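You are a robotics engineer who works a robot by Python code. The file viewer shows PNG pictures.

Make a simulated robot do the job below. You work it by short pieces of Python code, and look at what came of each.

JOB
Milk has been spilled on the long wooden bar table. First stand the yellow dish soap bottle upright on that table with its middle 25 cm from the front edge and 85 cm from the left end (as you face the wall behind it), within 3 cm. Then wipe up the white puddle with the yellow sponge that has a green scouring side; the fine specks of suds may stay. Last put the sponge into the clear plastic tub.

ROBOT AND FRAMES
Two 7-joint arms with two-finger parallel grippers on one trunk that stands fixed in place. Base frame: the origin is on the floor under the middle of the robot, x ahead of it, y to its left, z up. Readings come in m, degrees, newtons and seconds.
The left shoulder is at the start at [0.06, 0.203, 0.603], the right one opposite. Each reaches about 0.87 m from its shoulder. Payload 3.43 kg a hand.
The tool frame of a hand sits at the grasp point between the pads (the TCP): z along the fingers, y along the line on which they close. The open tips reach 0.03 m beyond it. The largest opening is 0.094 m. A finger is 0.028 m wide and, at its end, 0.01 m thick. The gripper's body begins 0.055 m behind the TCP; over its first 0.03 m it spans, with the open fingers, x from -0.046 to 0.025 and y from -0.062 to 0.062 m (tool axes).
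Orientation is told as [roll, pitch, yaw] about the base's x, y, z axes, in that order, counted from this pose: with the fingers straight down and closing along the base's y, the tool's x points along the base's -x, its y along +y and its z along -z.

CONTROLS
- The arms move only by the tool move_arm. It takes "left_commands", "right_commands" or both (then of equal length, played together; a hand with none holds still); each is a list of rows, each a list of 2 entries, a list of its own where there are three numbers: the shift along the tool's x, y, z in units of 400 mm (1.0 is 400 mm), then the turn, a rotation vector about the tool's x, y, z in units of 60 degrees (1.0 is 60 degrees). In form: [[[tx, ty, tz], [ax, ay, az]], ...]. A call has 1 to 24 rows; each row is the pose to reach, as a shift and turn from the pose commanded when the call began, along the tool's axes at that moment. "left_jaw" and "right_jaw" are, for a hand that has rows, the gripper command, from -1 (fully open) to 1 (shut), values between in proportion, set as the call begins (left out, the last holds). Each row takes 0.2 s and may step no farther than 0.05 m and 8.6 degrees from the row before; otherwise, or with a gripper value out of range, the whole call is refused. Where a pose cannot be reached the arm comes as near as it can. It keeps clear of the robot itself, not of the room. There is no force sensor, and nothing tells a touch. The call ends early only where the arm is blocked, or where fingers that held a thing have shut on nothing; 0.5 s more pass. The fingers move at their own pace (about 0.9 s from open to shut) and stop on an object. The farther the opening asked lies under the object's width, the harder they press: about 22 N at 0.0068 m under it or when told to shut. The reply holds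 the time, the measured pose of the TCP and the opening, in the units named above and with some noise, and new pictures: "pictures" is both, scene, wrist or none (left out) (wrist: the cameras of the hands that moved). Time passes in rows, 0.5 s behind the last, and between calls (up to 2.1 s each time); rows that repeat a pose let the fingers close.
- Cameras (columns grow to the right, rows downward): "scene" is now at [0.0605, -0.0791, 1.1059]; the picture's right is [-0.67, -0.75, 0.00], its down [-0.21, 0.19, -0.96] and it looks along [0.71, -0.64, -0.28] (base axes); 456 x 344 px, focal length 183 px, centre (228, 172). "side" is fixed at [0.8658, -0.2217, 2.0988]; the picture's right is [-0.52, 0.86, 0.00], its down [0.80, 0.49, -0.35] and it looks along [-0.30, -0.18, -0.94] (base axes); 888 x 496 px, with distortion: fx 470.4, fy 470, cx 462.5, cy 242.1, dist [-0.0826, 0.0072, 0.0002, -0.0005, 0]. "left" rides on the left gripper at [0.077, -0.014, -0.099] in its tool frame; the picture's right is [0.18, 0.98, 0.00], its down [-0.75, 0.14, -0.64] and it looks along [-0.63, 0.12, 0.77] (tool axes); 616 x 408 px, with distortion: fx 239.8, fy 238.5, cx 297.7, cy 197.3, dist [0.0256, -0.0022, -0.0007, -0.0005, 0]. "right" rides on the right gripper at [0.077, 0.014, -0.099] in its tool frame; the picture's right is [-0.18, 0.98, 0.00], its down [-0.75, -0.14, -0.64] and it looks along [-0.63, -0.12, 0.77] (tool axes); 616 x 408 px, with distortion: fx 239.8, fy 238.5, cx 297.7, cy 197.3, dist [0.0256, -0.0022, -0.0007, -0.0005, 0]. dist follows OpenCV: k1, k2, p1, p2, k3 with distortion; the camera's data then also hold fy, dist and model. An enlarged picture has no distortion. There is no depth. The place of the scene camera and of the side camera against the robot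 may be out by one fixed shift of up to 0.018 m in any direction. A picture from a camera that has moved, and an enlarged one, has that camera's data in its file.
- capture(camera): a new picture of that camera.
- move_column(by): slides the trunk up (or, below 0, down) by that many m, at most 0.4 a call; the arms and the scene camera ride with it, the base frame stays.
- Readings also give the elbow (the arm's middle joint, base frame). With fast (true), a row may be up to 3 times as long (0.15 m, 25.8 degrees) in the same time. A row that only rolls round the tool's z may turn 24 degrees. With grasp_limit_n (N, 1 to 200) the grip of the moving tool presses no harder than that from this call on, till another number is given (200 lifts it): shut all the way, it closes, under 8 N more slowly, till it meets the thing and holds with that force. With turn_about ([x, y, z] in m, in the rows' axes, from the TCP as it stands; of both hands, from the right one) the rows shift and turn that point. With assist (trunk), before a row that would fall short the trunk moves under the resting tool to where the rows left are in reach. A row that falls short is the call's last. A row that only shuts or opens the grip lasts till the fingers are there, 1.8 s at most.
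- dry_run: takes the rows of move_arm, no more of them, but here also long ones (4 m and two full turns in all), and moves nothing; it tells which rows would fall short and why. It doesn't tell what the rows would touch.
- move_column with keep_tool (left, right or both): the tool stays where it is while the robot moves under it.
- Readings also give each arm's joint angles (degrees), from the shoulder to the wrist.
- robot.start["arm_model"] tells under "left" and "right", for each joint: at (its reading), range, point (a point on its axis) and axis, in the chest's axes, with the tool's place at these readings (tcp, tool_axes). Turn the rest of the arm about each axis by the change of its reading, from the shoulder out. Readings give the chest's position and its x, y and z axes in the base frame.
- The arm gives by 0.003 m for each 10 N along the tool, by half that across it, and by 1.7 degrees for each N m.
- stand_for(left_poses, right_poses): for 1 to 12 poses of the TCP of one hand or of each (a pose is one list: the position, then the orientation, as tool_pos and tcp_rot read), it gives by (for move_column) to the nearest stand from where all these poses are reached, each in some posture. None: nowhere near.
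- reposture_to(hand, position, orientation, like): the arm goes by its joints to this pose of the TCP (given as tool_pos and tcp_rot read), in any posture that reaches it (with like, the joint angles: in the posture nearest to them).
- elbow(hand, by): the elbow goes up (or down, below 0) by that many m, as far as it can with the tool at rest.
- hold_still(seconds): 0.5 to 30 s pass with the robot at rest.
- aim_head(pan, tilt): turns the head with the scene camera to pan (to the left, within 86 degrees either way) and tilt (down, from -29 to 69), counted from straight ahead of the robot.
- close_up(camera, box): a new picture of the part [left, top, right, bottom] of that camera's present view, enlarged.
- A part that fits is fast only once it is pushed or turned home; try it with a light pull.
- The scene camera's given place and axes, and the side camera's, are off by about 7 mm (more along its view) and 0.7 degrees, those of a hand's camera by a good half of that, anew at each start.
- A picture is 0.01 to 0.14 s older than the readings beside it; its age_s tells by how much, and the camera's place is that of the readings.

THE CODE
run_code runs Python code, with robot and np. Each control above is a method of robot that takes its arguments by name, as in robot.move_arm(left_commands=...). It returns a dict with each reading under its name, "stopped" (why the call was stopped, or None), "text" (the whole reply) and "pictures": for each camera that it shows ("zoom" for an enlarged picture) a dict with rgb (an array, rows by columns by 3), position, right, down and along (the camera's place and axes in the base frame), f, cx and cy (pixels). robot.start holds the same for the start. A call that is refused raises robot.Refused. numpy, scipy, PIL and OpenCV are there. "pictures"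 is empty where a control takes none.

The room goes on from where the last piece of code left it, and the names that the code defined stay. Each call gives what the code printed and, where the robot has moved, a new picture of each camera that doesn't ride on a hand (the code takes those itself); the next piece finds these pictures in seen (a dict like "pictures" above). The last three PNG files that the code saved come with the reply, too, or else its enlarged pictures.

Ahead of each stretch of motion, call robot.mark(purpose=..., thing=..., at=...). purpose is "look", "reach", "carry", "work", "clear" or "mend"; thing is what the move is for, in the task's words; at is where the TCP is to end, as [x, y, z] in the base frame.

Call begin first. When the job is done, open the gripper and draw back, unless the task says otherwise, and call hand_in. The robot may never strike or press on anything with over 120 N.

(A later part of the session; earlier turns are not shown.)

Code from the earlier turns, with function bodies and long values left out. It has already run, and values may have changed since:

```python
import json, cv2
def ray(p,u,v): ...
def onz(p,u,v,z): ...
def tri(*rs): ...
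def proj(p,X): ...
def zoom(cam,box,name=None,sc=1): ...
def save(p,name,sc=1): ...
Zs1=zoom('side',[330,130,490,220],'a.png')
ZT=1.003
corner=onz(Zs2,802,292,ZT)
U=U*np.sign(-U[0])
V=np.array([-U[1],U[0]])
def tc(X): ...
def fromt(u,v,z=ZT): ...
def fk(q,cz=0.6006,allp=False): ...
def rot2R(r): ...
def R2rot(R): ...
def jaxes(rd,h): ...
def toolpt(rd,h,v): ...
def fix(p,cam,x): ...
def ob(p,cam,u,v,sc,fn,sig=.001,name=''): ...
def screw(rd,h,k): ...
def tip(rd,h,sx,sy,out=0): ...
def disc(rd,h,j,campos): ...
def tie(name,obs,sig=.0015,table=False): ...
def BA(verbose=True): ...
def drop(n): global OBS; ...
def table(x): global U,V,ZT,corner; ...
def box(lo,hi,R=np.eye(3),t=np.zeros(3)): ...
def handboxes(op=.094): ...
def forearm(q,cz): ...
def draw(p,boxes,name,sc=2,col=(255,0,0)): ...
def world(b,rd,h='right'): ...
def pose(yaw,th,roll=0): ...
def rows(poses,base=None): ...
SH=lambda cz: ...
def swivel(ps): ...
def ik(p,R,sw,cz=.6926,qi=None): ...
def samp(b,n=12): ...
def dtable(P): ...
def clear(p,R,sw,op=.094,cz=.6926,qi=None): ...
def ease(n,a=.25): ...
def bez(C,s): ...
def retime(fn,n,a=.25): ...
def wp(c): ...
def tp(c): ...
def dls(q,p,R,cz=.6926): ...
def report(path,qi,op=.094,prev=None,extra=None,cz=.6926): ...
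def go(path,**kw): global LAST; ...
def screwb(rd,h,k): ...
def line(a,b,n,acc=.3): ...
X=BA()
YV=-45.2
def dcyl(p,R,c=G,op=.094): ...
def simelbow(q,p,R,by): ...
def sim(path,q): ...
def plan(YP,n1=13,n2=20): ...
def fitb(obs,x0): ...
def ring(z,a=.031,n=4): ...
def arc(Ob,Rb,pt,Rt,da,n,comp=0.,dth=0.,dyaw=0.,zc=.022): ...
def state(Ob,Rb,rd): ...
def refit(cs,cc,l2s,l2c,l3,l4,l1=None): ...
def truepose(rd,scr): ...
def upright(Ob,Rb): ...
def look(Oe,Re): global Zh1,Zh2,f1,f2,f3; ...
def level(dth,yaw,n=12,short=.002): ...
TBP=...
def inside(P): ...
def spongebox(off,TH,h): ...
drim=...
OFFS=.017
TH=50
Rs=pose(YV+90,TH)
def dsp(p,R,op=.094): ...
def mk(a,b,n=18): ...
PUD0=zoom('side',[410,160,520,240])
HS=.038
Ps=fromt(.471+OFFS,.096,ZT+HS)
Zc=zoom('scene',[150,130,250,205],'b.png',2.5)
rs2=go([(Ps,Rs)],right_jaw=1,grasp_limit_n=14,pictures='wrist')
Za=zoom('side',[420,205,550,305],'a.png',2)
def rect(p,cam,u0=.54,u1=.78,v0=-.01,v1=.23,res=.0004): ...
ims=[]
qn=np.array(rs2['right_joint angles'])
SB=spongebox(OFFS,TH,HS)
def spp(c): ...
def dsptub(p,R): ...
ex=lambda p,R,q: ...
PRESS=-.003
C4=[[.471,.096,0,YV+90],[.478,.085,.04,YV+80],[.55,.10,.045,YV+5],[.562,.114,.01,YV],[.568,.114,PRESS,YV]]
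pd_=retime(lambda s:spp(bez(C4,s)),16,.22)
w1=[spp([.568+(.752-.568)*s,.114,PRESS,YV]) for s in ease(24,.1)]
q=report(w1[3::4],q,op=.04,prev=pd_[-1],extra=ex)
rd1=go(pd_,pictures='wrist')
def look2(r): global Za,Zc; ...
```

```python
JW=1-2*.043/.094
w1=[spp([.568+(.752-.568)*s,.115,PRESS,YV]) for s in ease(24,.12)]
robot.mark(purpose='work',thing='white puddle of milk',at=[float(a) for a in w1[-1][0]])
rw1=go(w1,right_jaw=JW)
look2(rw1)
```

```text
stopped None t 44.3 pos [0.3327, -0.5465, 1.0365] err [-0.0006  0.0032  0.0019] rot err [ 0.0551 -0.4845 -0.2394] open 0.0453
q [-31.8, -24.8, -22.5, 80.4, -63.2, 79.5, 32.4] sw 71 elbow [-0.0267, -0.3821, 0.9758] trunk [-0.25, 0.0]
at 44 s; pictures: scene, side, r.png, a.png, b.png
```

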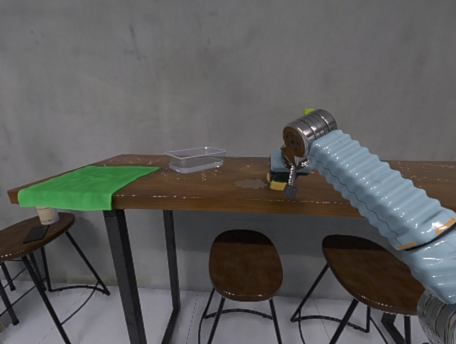

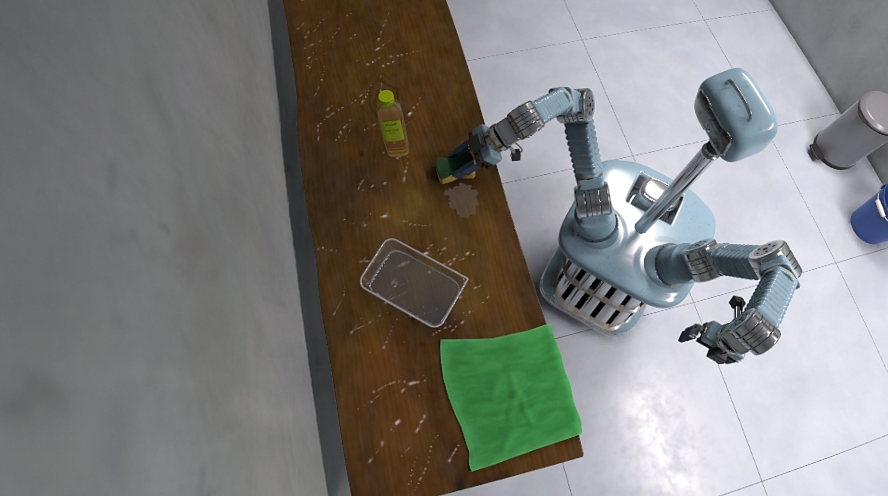

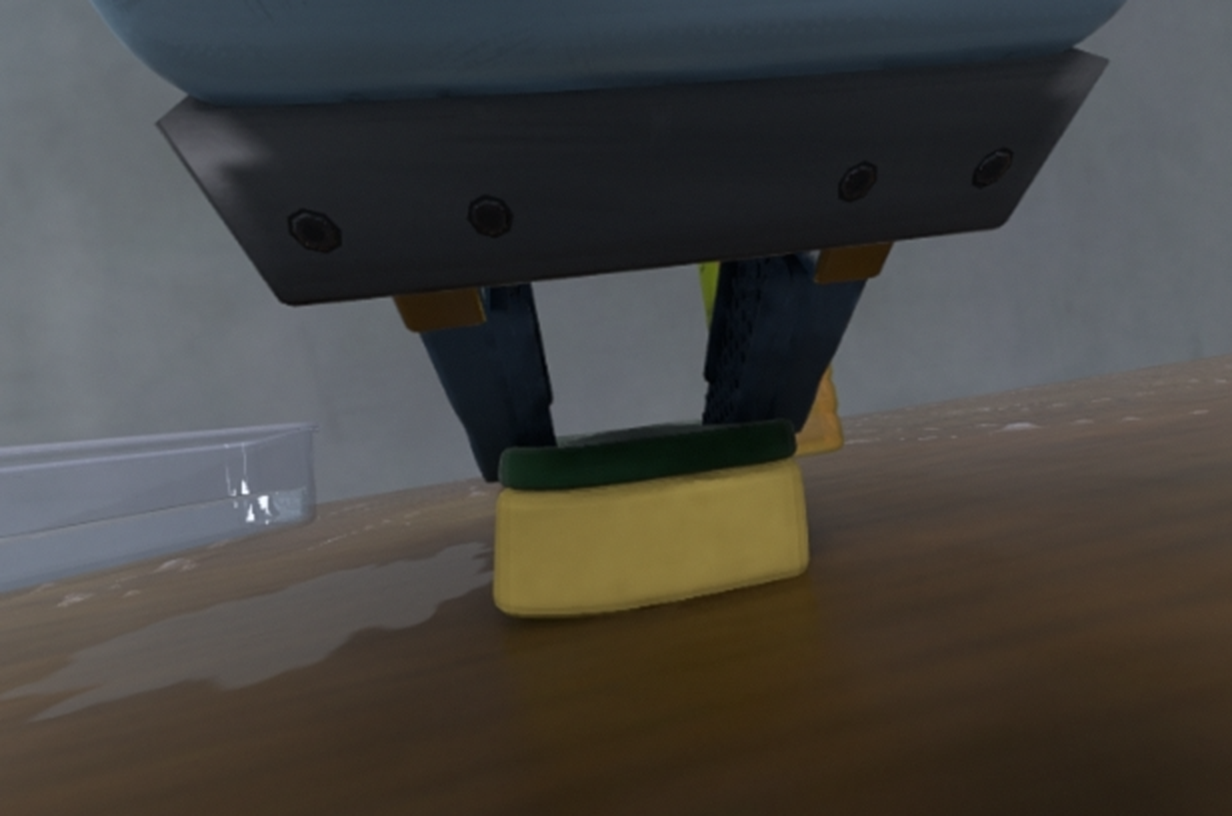

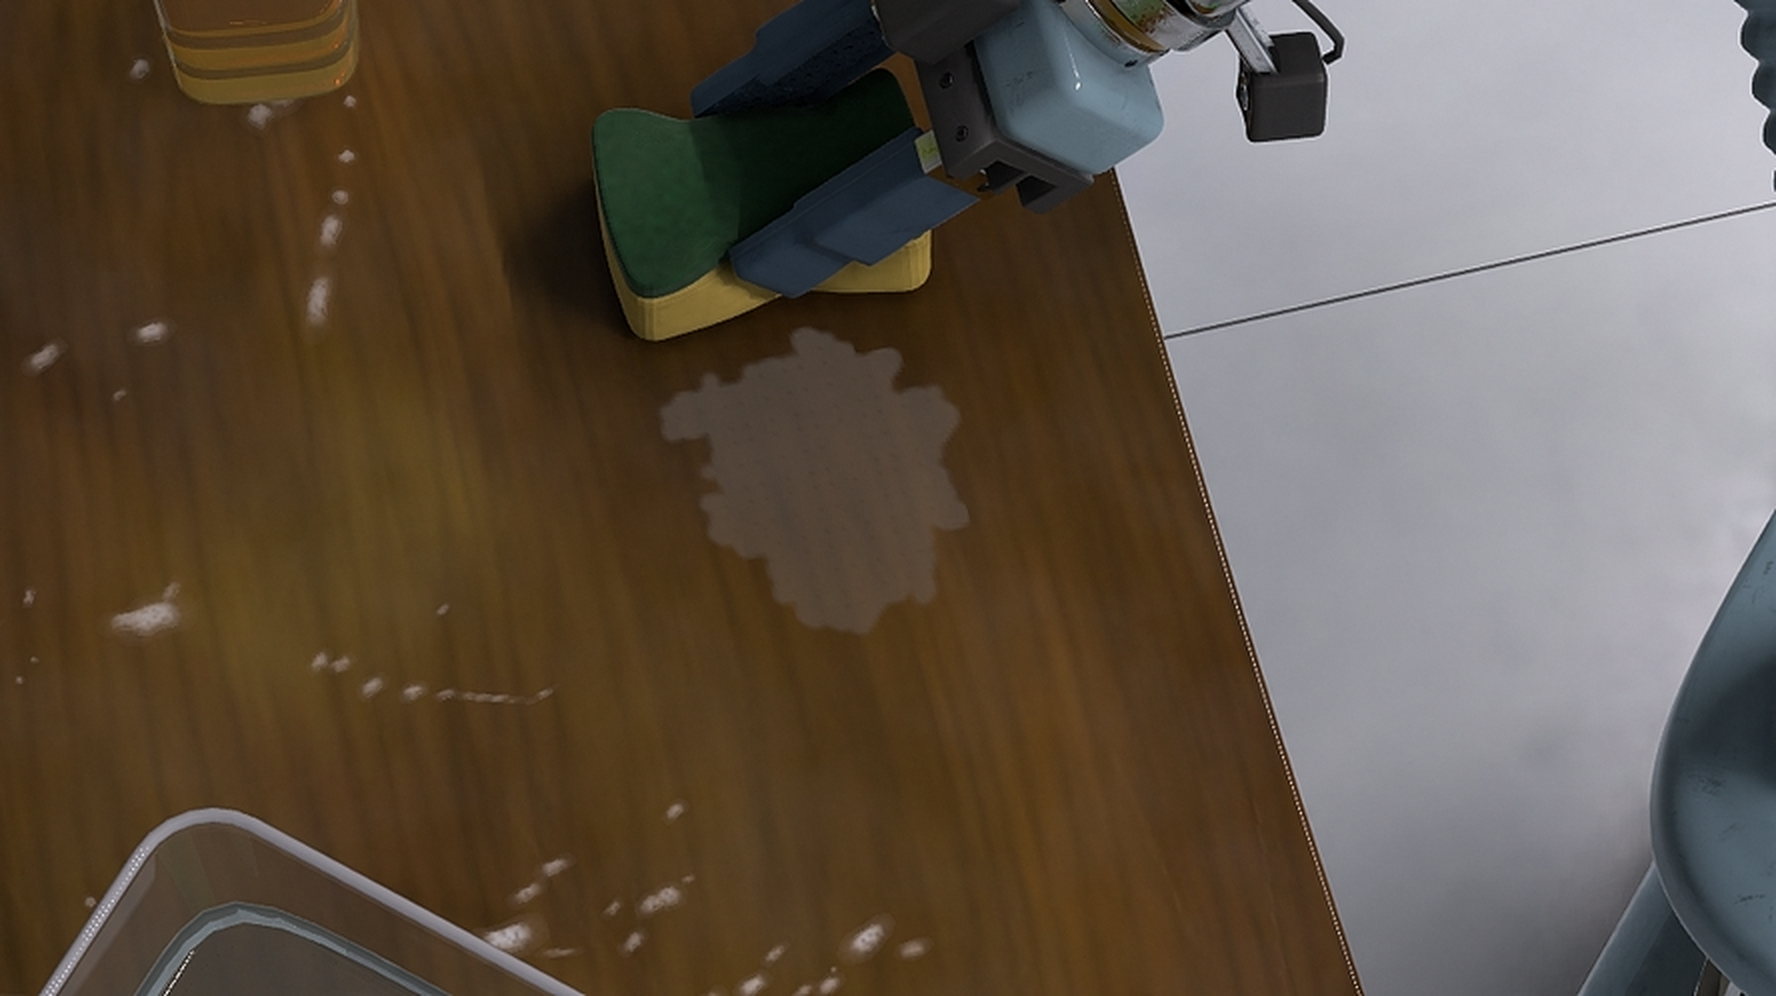

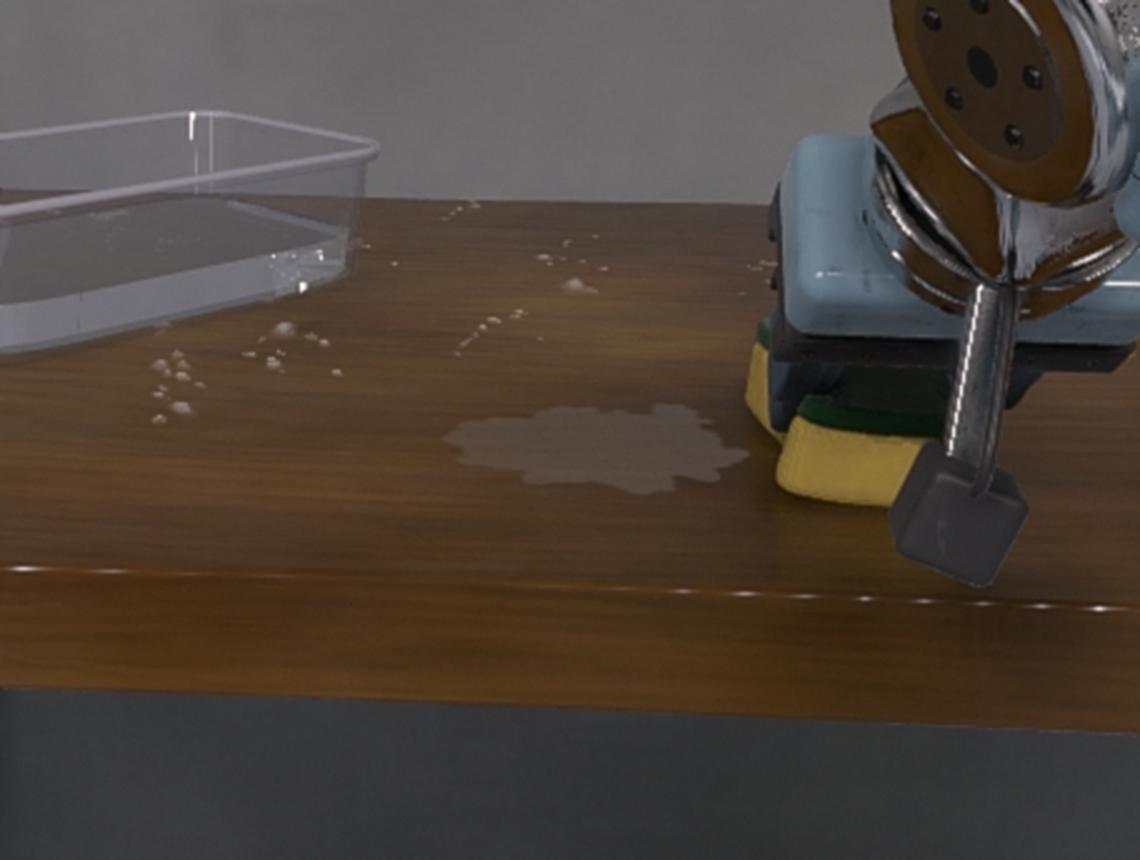

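```python
F=[rect(Za,'side')[0]]
w2=[spp([.752+(.562-.752)*s,.115,PRESS-.001*min(1,s*8),YV]) for s in ease(20,.12)]
robot.mark(purpose='work',thing='white puddle of milk',at=[float(a) for a in w2[-1][0]])
rw2=go(w2)
look2(rw2);F.append(rect(Za,'side')[0]);save(np.concatenate(F,1),'r.png')
```

```text
stopped None t 48.6 pos [0.4665, -0.4157, 1.0366] err [-0.0017  0.0002  0.003 ] rot err [-0.2402 -0.3262 -0.4232] open 0.0453
q [-31.9, -4.3, -16.8, 75.7, -61.2, 79.2, 48.9] sw 40 elbow [0.0732, -0.3249, 1.0162] trunk [-0.25, 0.0]
at 49 s; pictures: scene, side, a.png, b.png, r.png
```

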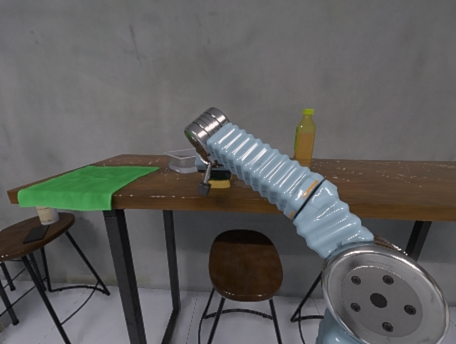

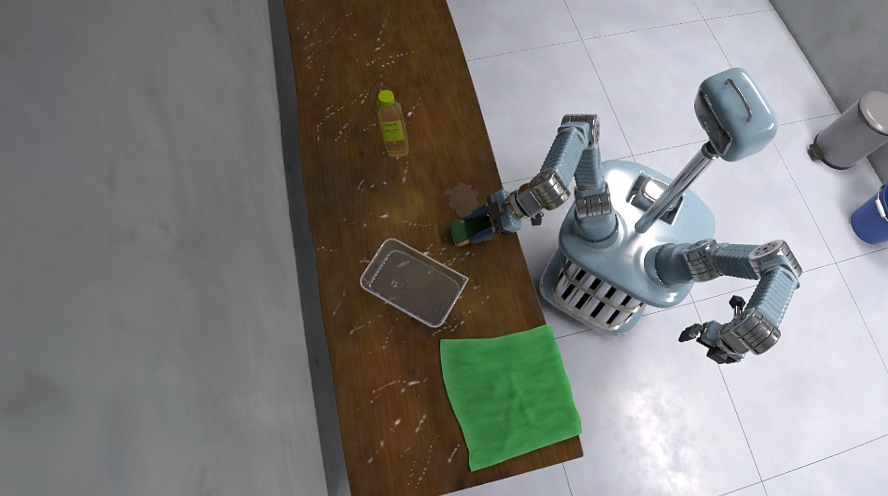

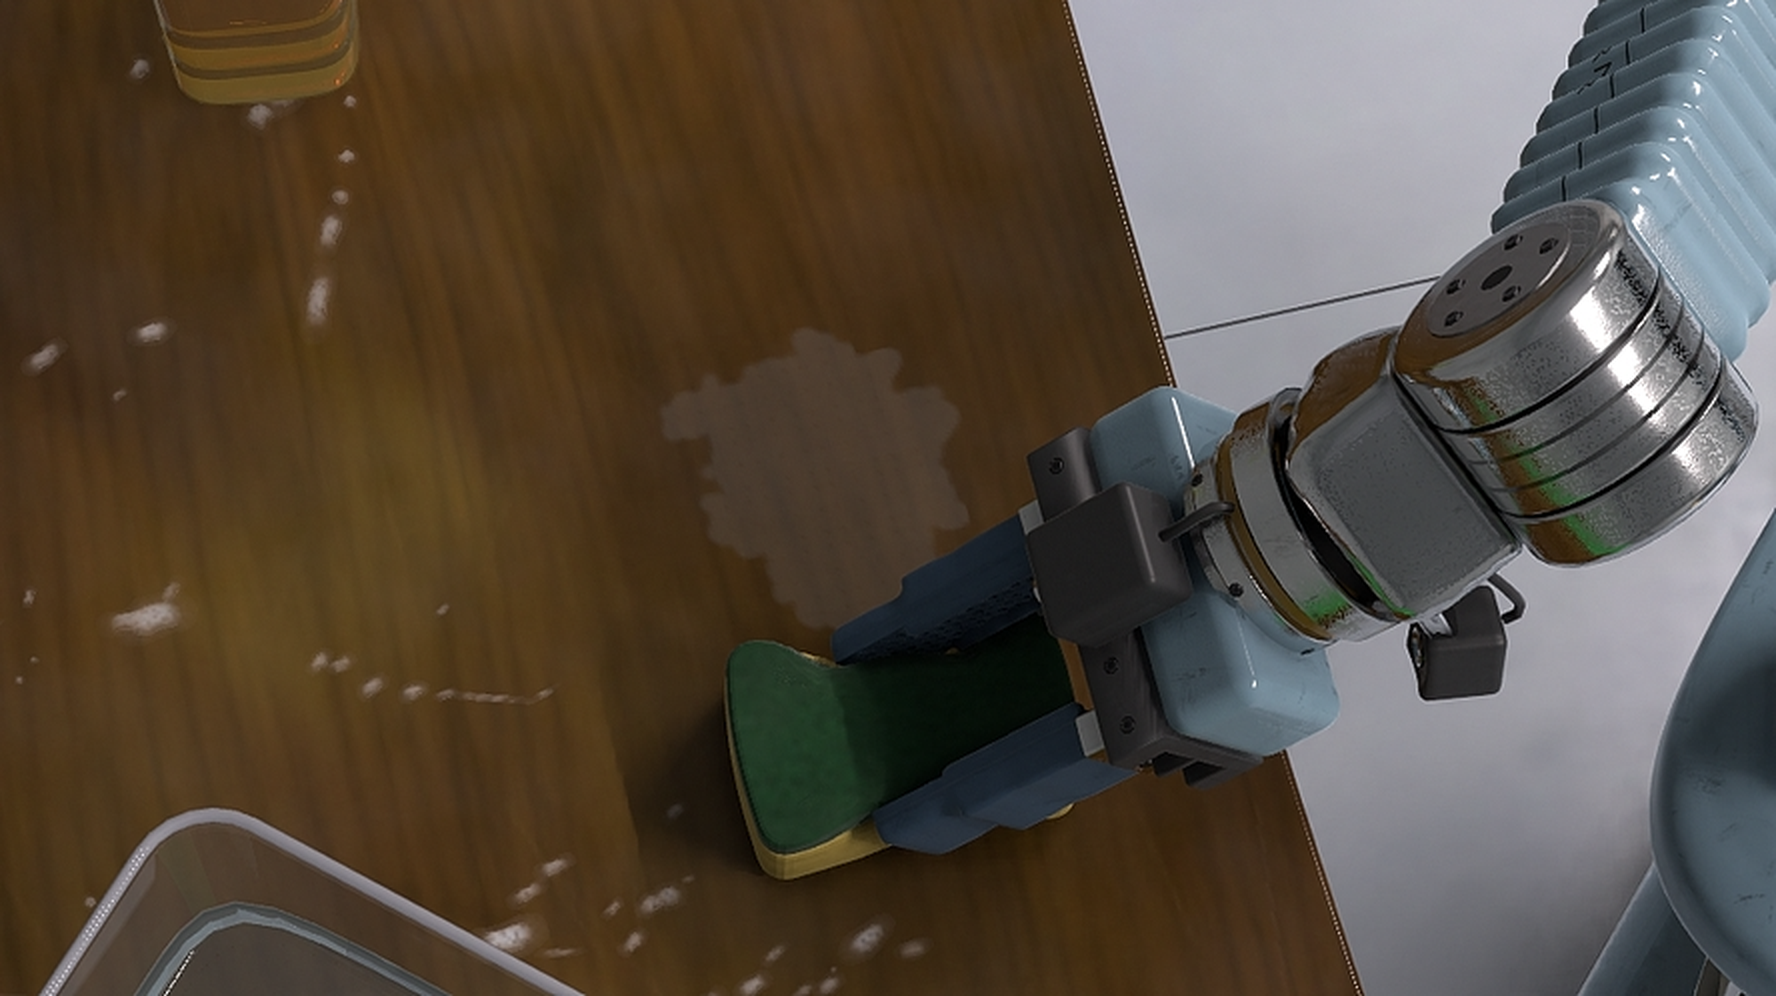

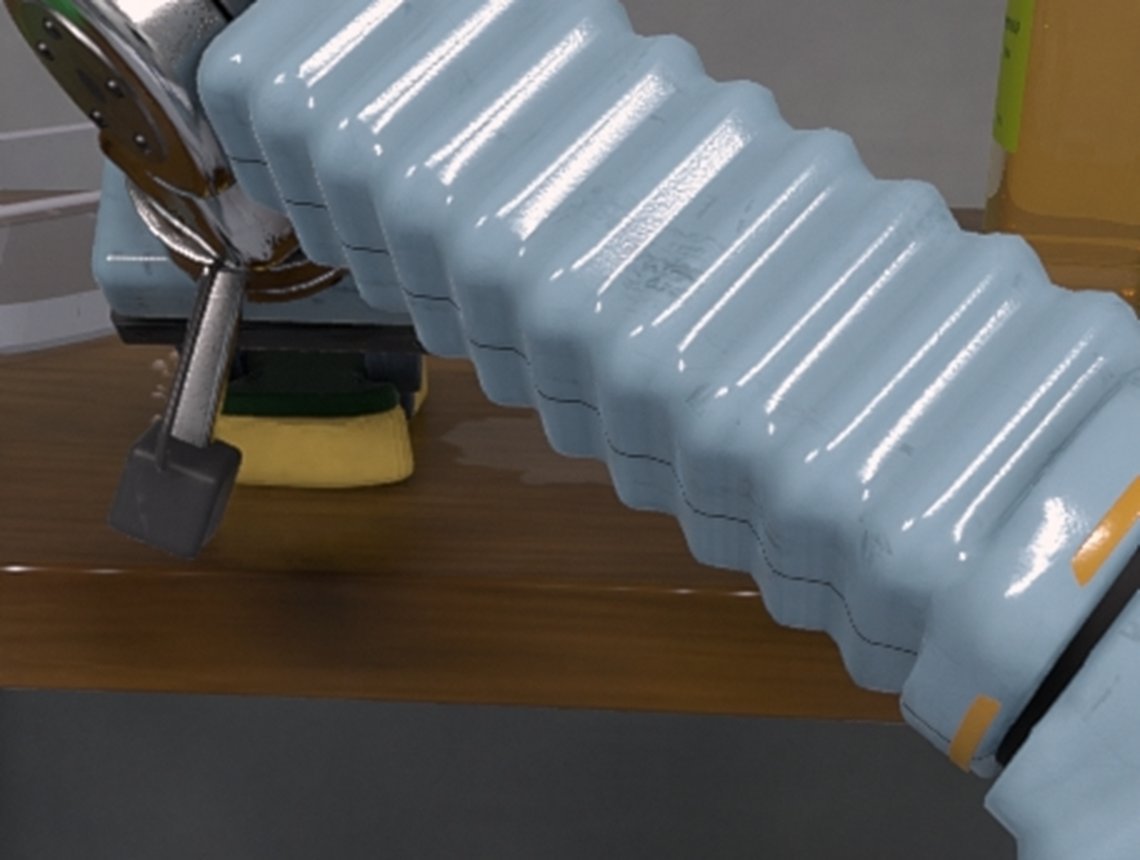

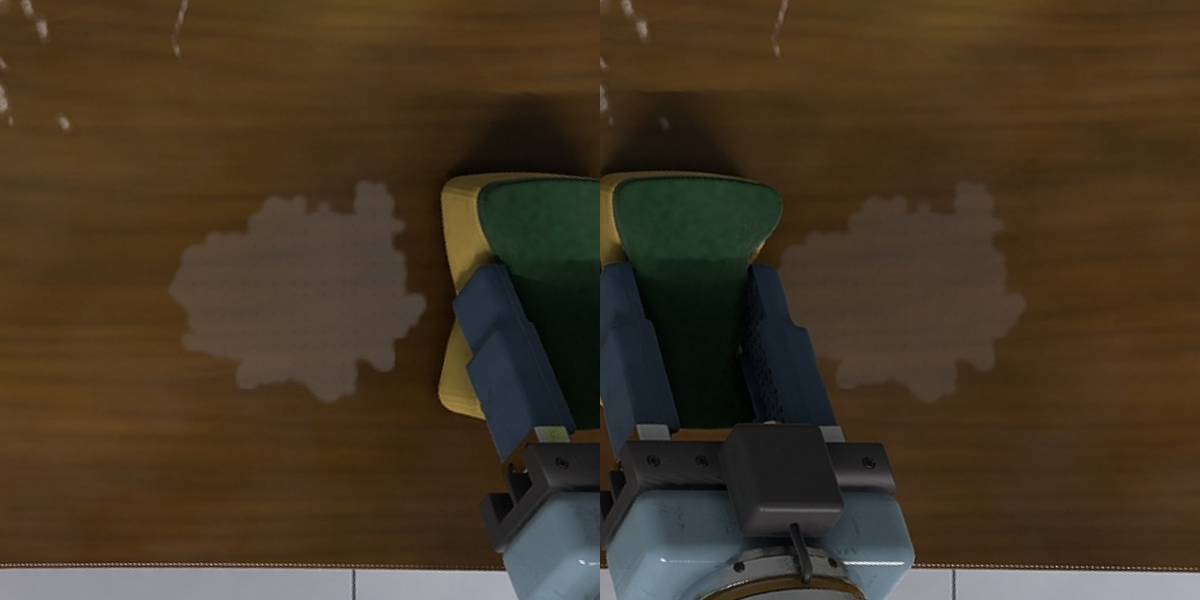

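```python
_,uu,vv=rect(Za,'side')
b0=cv2.GaussianBlur(F[0][...,2].astype(float),(0,0),2)
m=((b0>42)&(uu>.62)&(uu<.712)&(vv>.06)&(vv<.17)).astype(np.uint8)
MI=cv2.erode(m,np.ones((15,15)))>0;MI&=uu>.635
MO=(cv2.dilate(m,np.ones((41,41)))>0)&~(cv2.dilate(m,np.ones((13,13)))>0)&(uu>.635)&(uu<.71)
def film(): print([(round(f[MI][:,2].mean(),1),round(f[MO][:,2].mean(),1)) for f in F])
def loop(n=24,press=-.004,ua=.562,ub=.752):
    out=[]
    for k,s in enumerate(np.r_[ease(n//2,.2),1-ease(n//2,.2)]):
        out.append(spp([ua+(ub-ua)*s,.115+.003*np.sin(2*np.pi*(k+1)/n),press,YV]))
    return out
w3=loop()
robot.mark(purpose='work',thing='white puddle of milk',at=[float(a) for a in w3[-1][0]])
rw3=go(w3)
look2(rw3);F.append(rect(Za,'side')[0]);save(np.concatenate(F[-2:],1),'b.png');film()
```

```text
stopped None t 53.8 pos [0.466, -0.4157, 1.0363] err [-0.0022  0.0002  0.0027] rot err [-0.2775 -0.0039 -0.4301] open 0.0453
q [-33.2, -4.3, -18.0, 75.6, -61.1, 79.4, 48.6] sw 40 elbow [0.0741, -0.3238, 1.0171] trunk [-0.25, 0.0]
[(np.float64(55.2), np.float64(19.5)), (np.float64(45.6), np.float64(22.9)), (np.float64(36.5), np.float64(22.9))]
at 54 s; pictures: scene, side, r.png, a.png, b.png
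```

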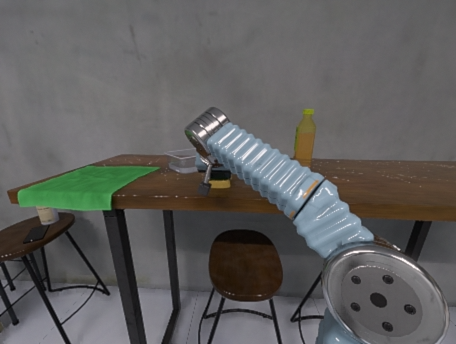

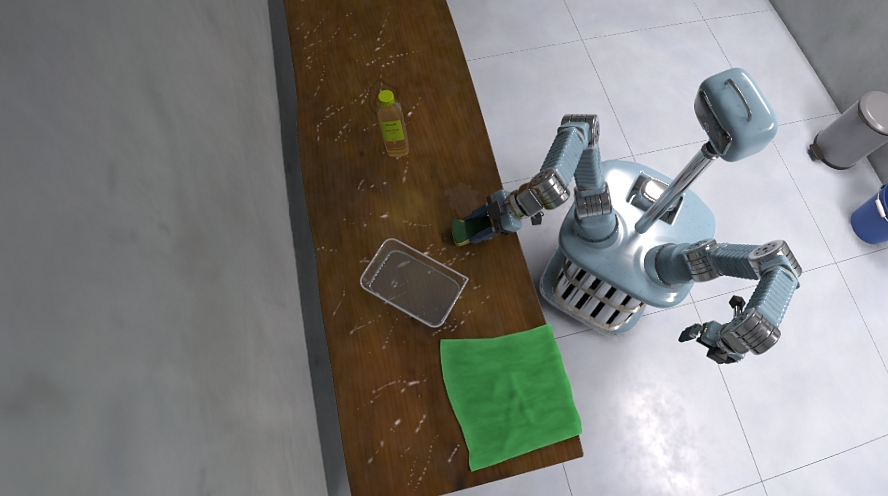

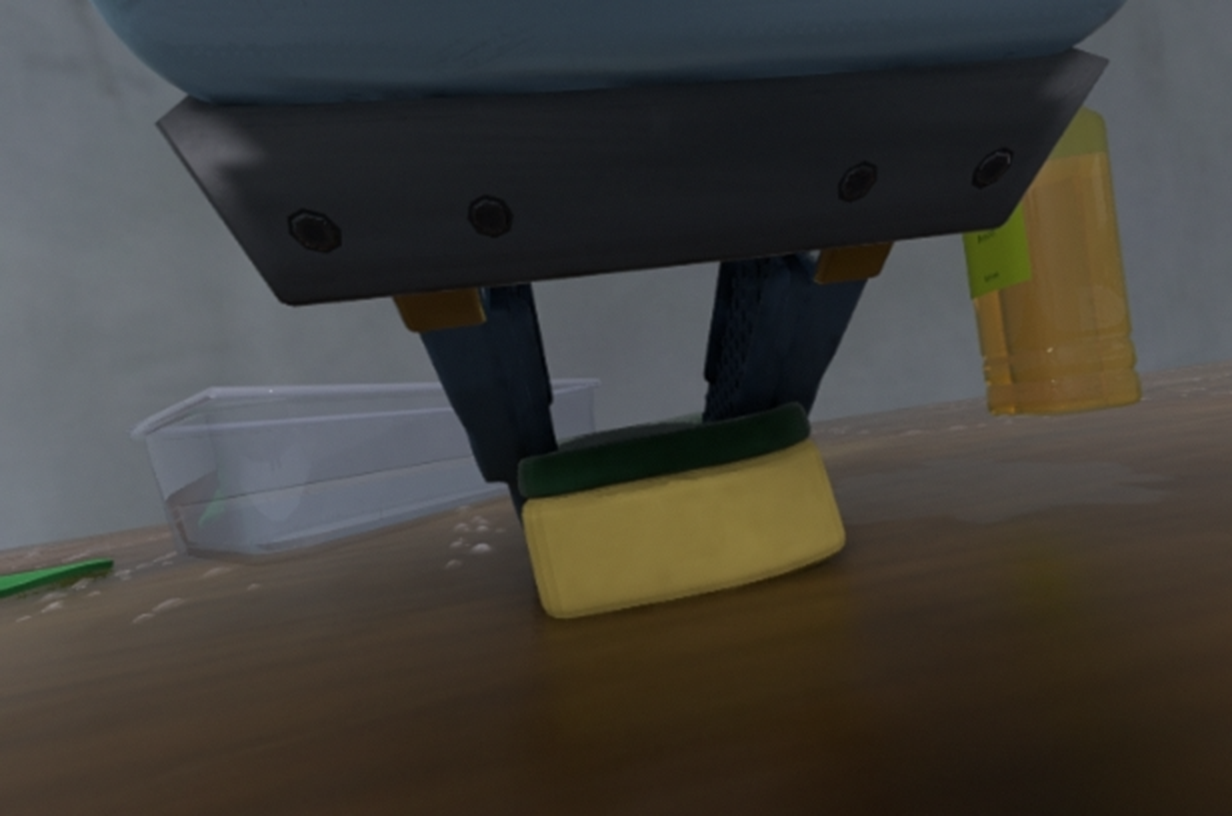

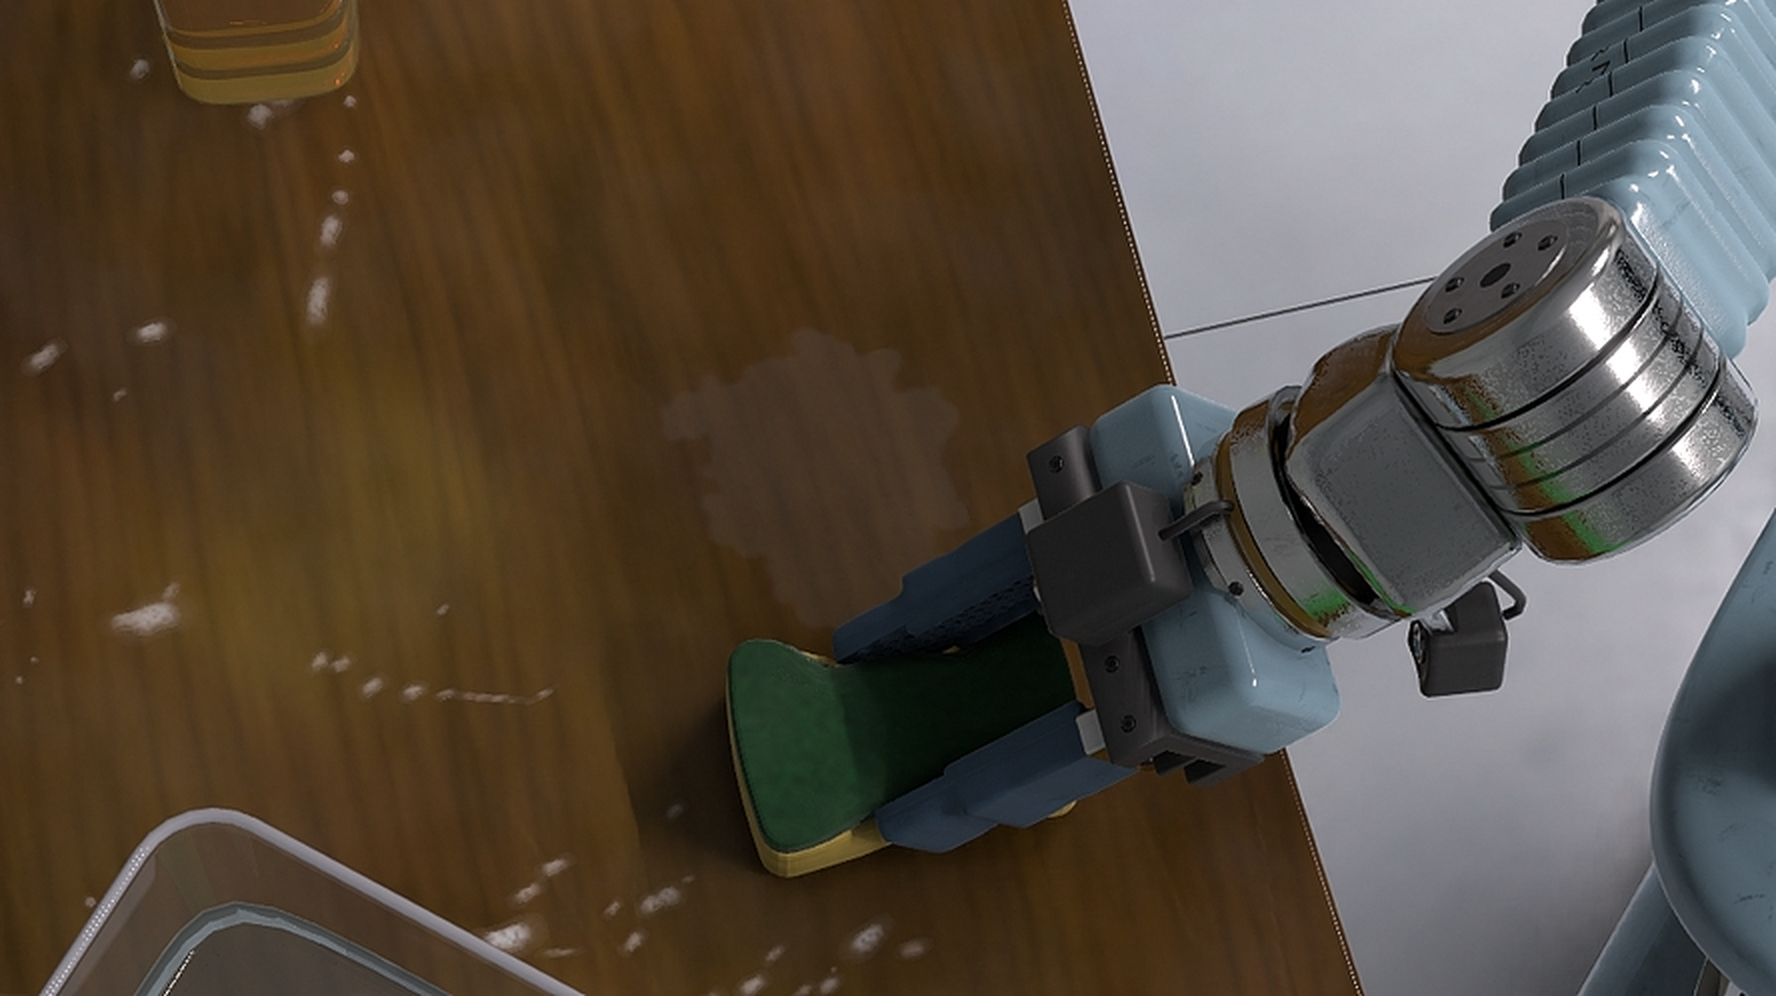

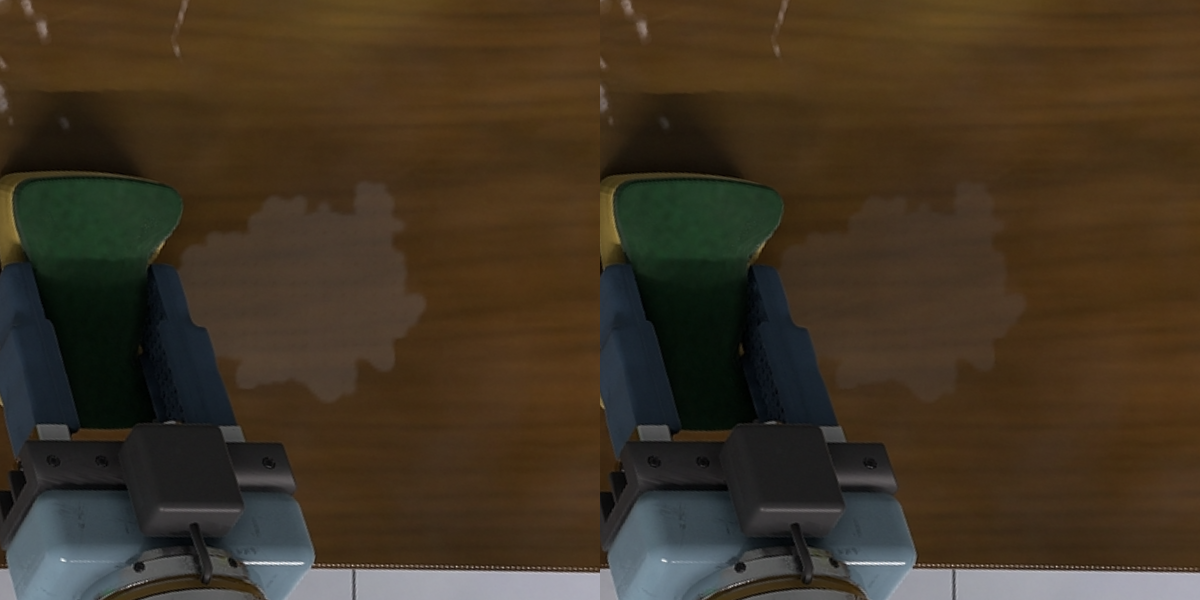

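```python
def strokes(us,ns,press=-.004):
    out=[]
    for a,b,n in zip(us,us[1:],ns):
        for k in range(1,n+1):
            out.append(spp([a+(b-a)*(1-np.cos(np.pi*k/n))/2,.115+.004*np.sign(b-a)*np.sin(np.pi*k/n),press,YV]))
    return out
w4=strokes([.562,.702,.618,.702],[10,7,7]);w5=strokes([.702,.618,.702,.562],[7,7,10])
robot.mark(purpose='work',thing='white puddle of milk',at=[float(a) for a in w5[-1][0]])
r=go(w4)
if r['stopped'] is None: rw5=go(w5)
look2(rw5);F.append(rect(Za,'side')[0]);save(np.concatenate(F[-2:],1),'b.png');film()
```

```text
stopped None t 58.9 pos [0.3684, -0.5135, 1.0361] err [-0.0004  0.001   0.0025] rot err [-0.007  -0.2775 -0.0698] open 0.0453
q [-31.7, -20.0, -21.0, 80.8, -62.5, 78.9, 37.3] sw 62 elbow [-0.0072, -0.3694, 0.9878] trunk [-0.25, 0.0]
stopped None t 63.9 pos [0.466, -0.4156, 1.0369] err [-0.0022  0.0003  0.0033] rot err [-0.2066  0.0666 -0.43  ] open 0.0453
q [-31.5, -4.0, -16.6, 75.2, -60.8, 79.4, 48.4] sw 40 elbow [0.0767, -0.3264, 1.0169] trunk [-0.25, 0.0]
[(np.float64(55.2), np.float64(19.5)), (np.float64(45.6), np.float64(22.9)), (np.float64(36.5), np.float64(22.9)), (np.float64(26.1), np.float64(22.9))]
at 64 s; pictures: scene, side, r.png, a.png, b.png
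```

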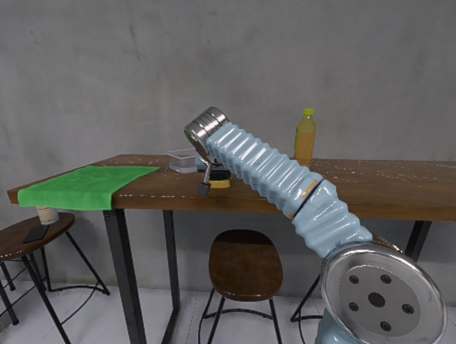

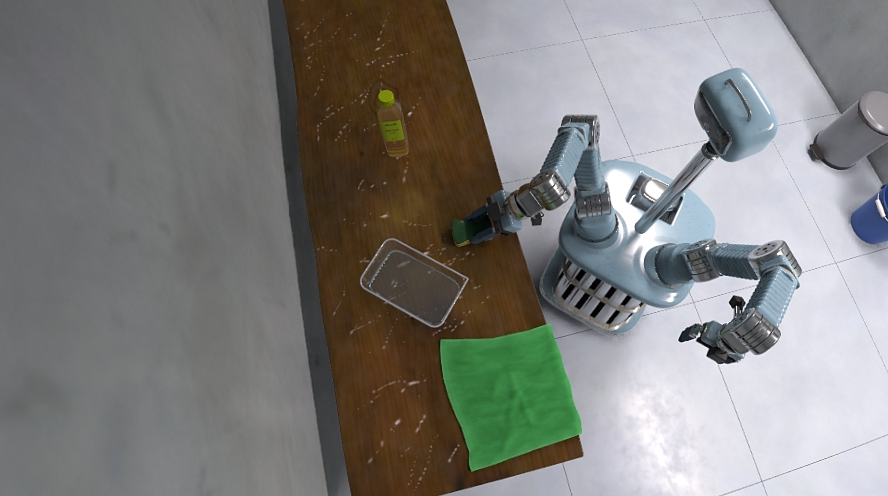

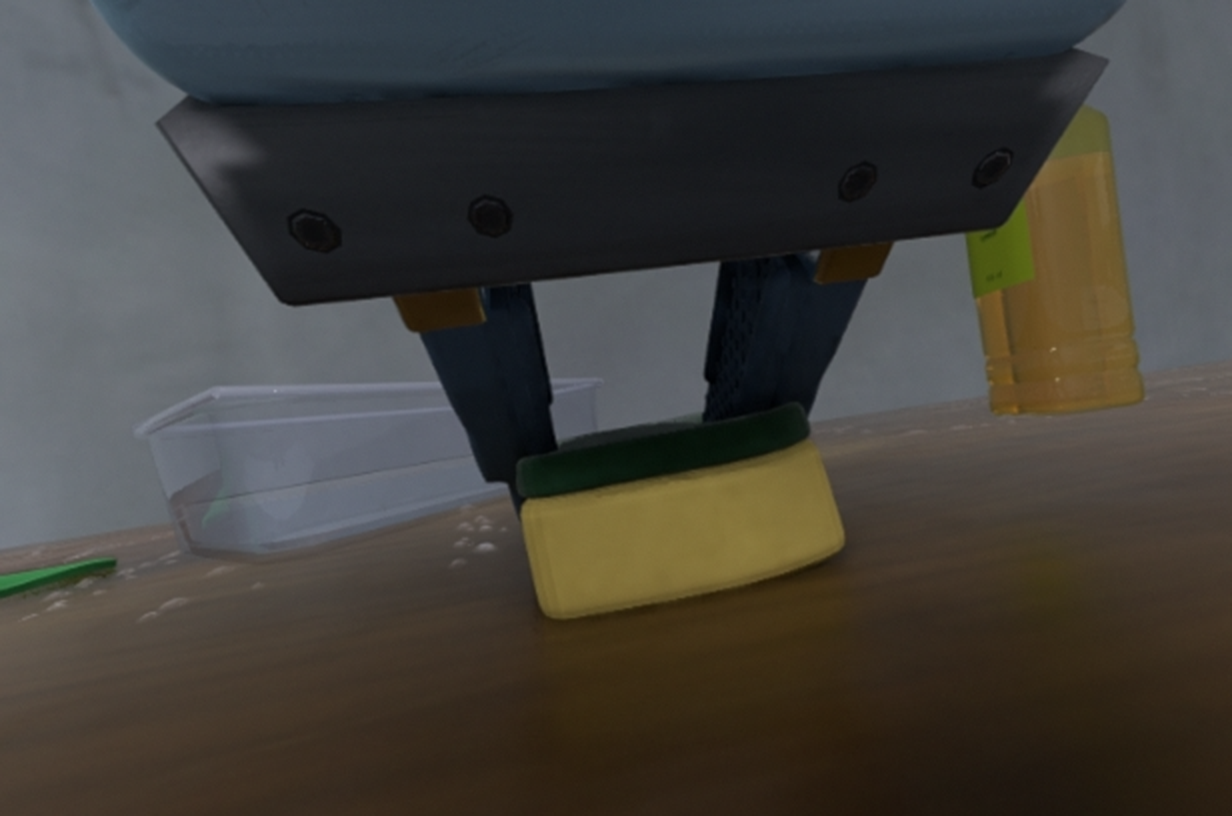

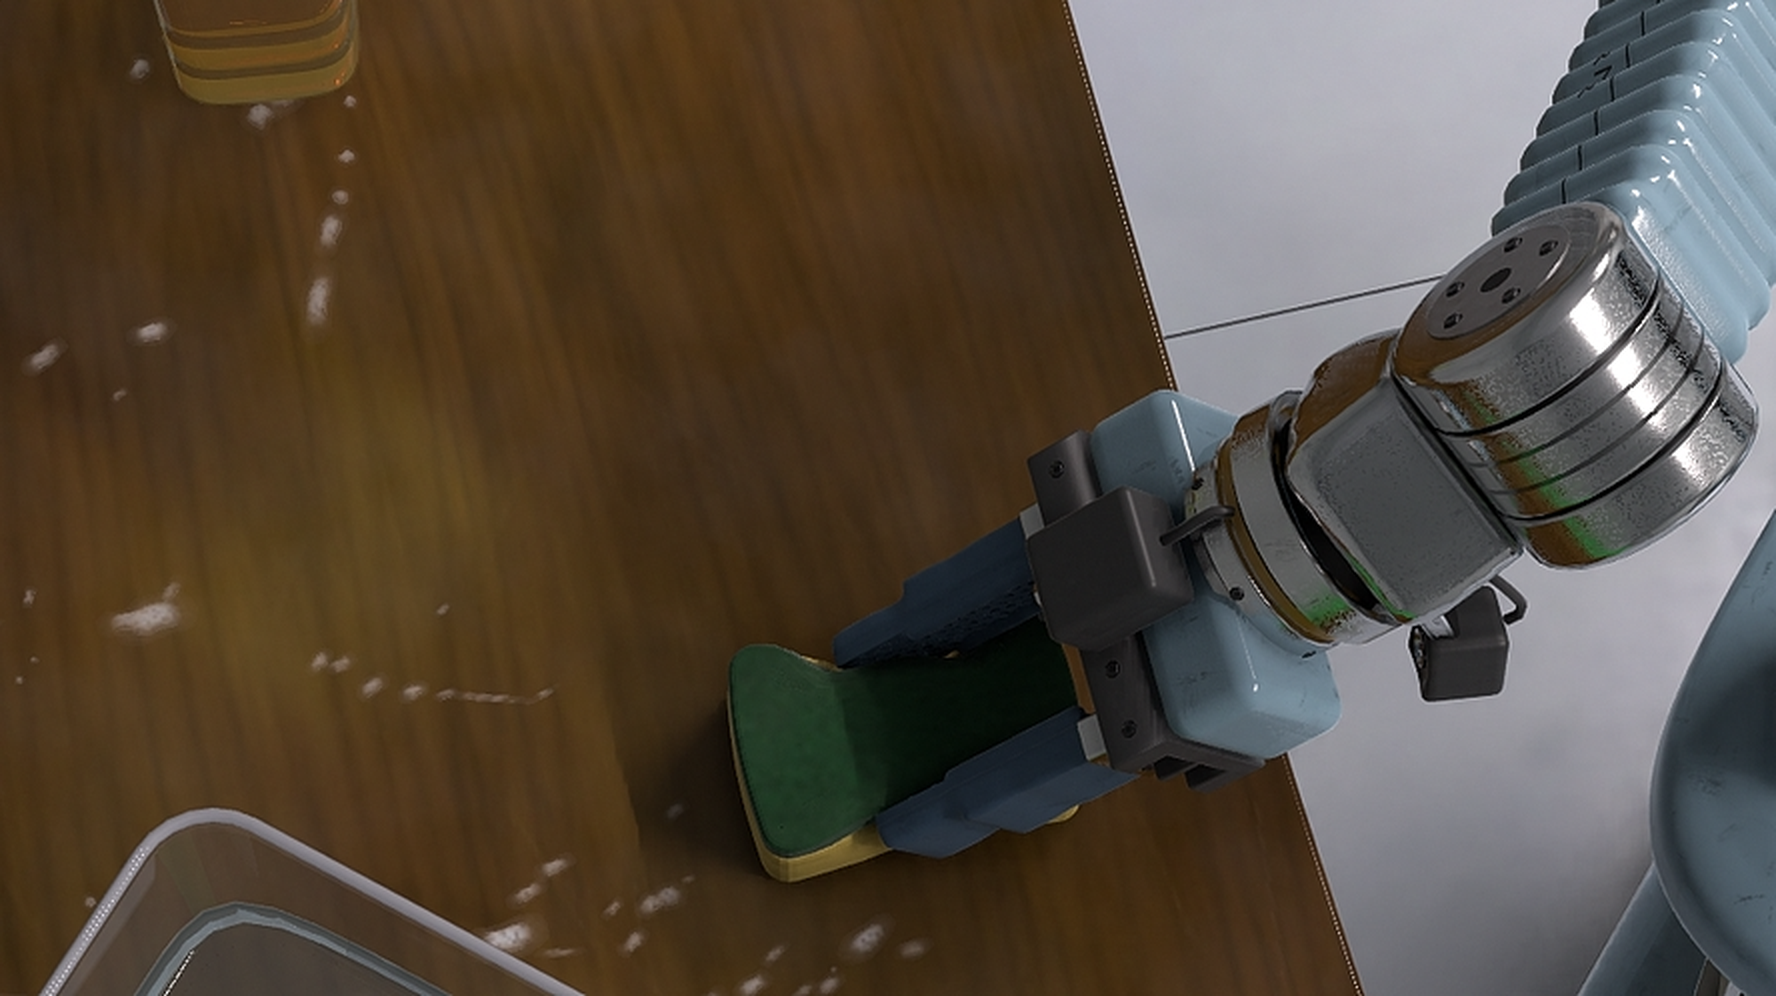

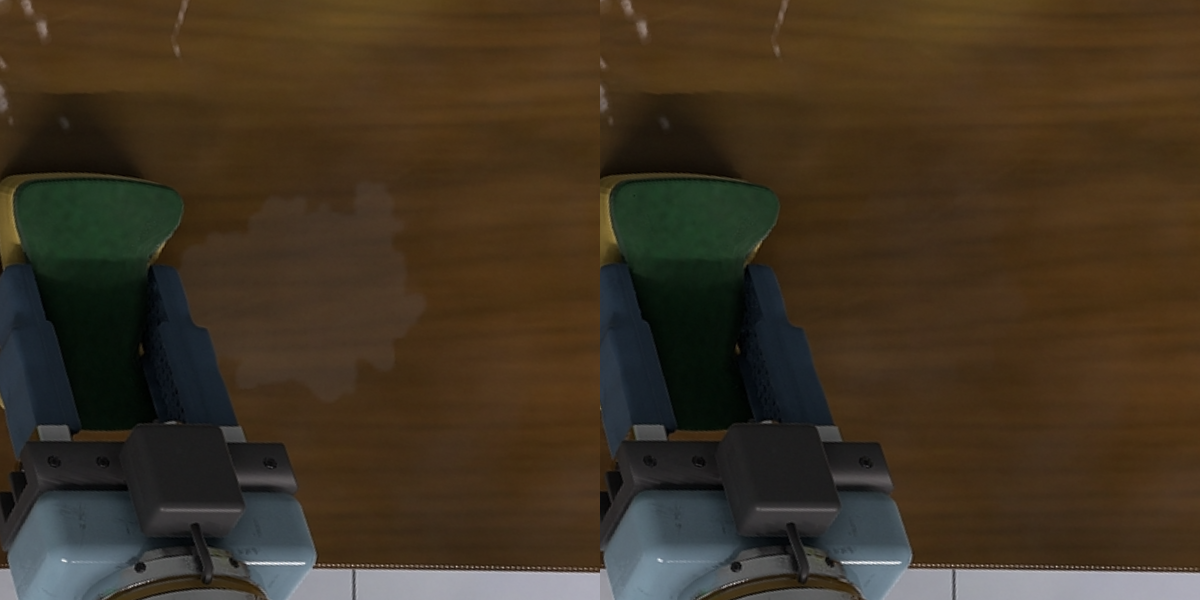

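```python
def enh():
    ims=np.mean([rect(zoom('side',[390,145,550,260]),'side')[0].astype(float) for _ in range(3)],0)
    b=cv2.GaussianBlur(ims[...,2],(0,0),1.2)
    return np.clip((b-14)*12,0,255).astype(np.uint8)
E1=enh();save(E1,'a.png',1.5)
```

```text
at 64 s; pictures: a.png
```

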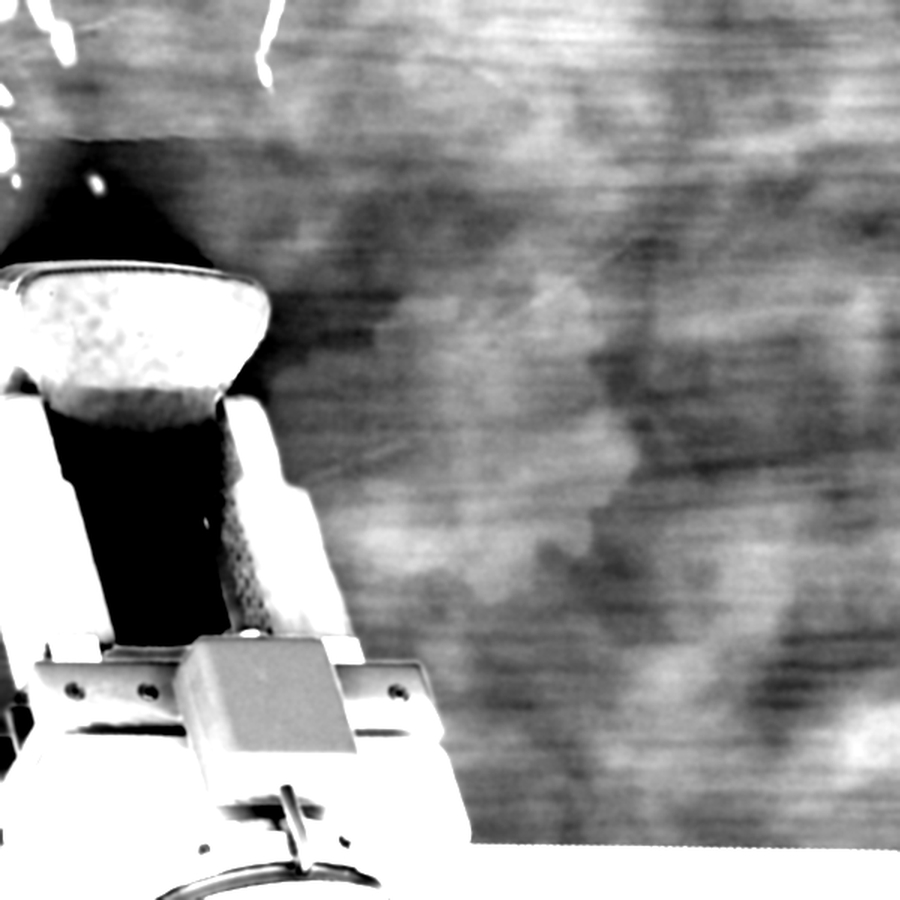

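```python
w6=strokes([.562,.708,.568],[12,12])
robot.mark(purpose='work',thing='white puddle of milk',at=[float(a) for a in w6[-1][0]])
rw6=go(w6)
look2(rw6);F.append(rect(Za,'side')[0]);film();E2=enh();save(np.concatenate([E1,E2],1),'b.png')
```

```text
stopped None t 69.0 pos [0.461, -0.4201, 1.0369] err [-0.0029  0.      0.0033] rot err [-0.1614  0.0209 -0.3533] open 0.0453
q [-30.4, -4.9, -15.7, 75.9, -60.8, 79.2, 48.1] sw 40 elbow [0.0693, -0.3225, 1.0187] trunk [-0.25, 0.0]
[(np.float64(55.2), np.float64(19.5)), (np.float64(45.6), np.float64(22.9)), (np.float64(36.5), np.float64(22.9)), (np.float64(26.1), np.float64(22.9)), (np.float64(26.0), np.float64(22.9))]
at 69 s; pictures: scene, side, r.png, a.png, b.png
```

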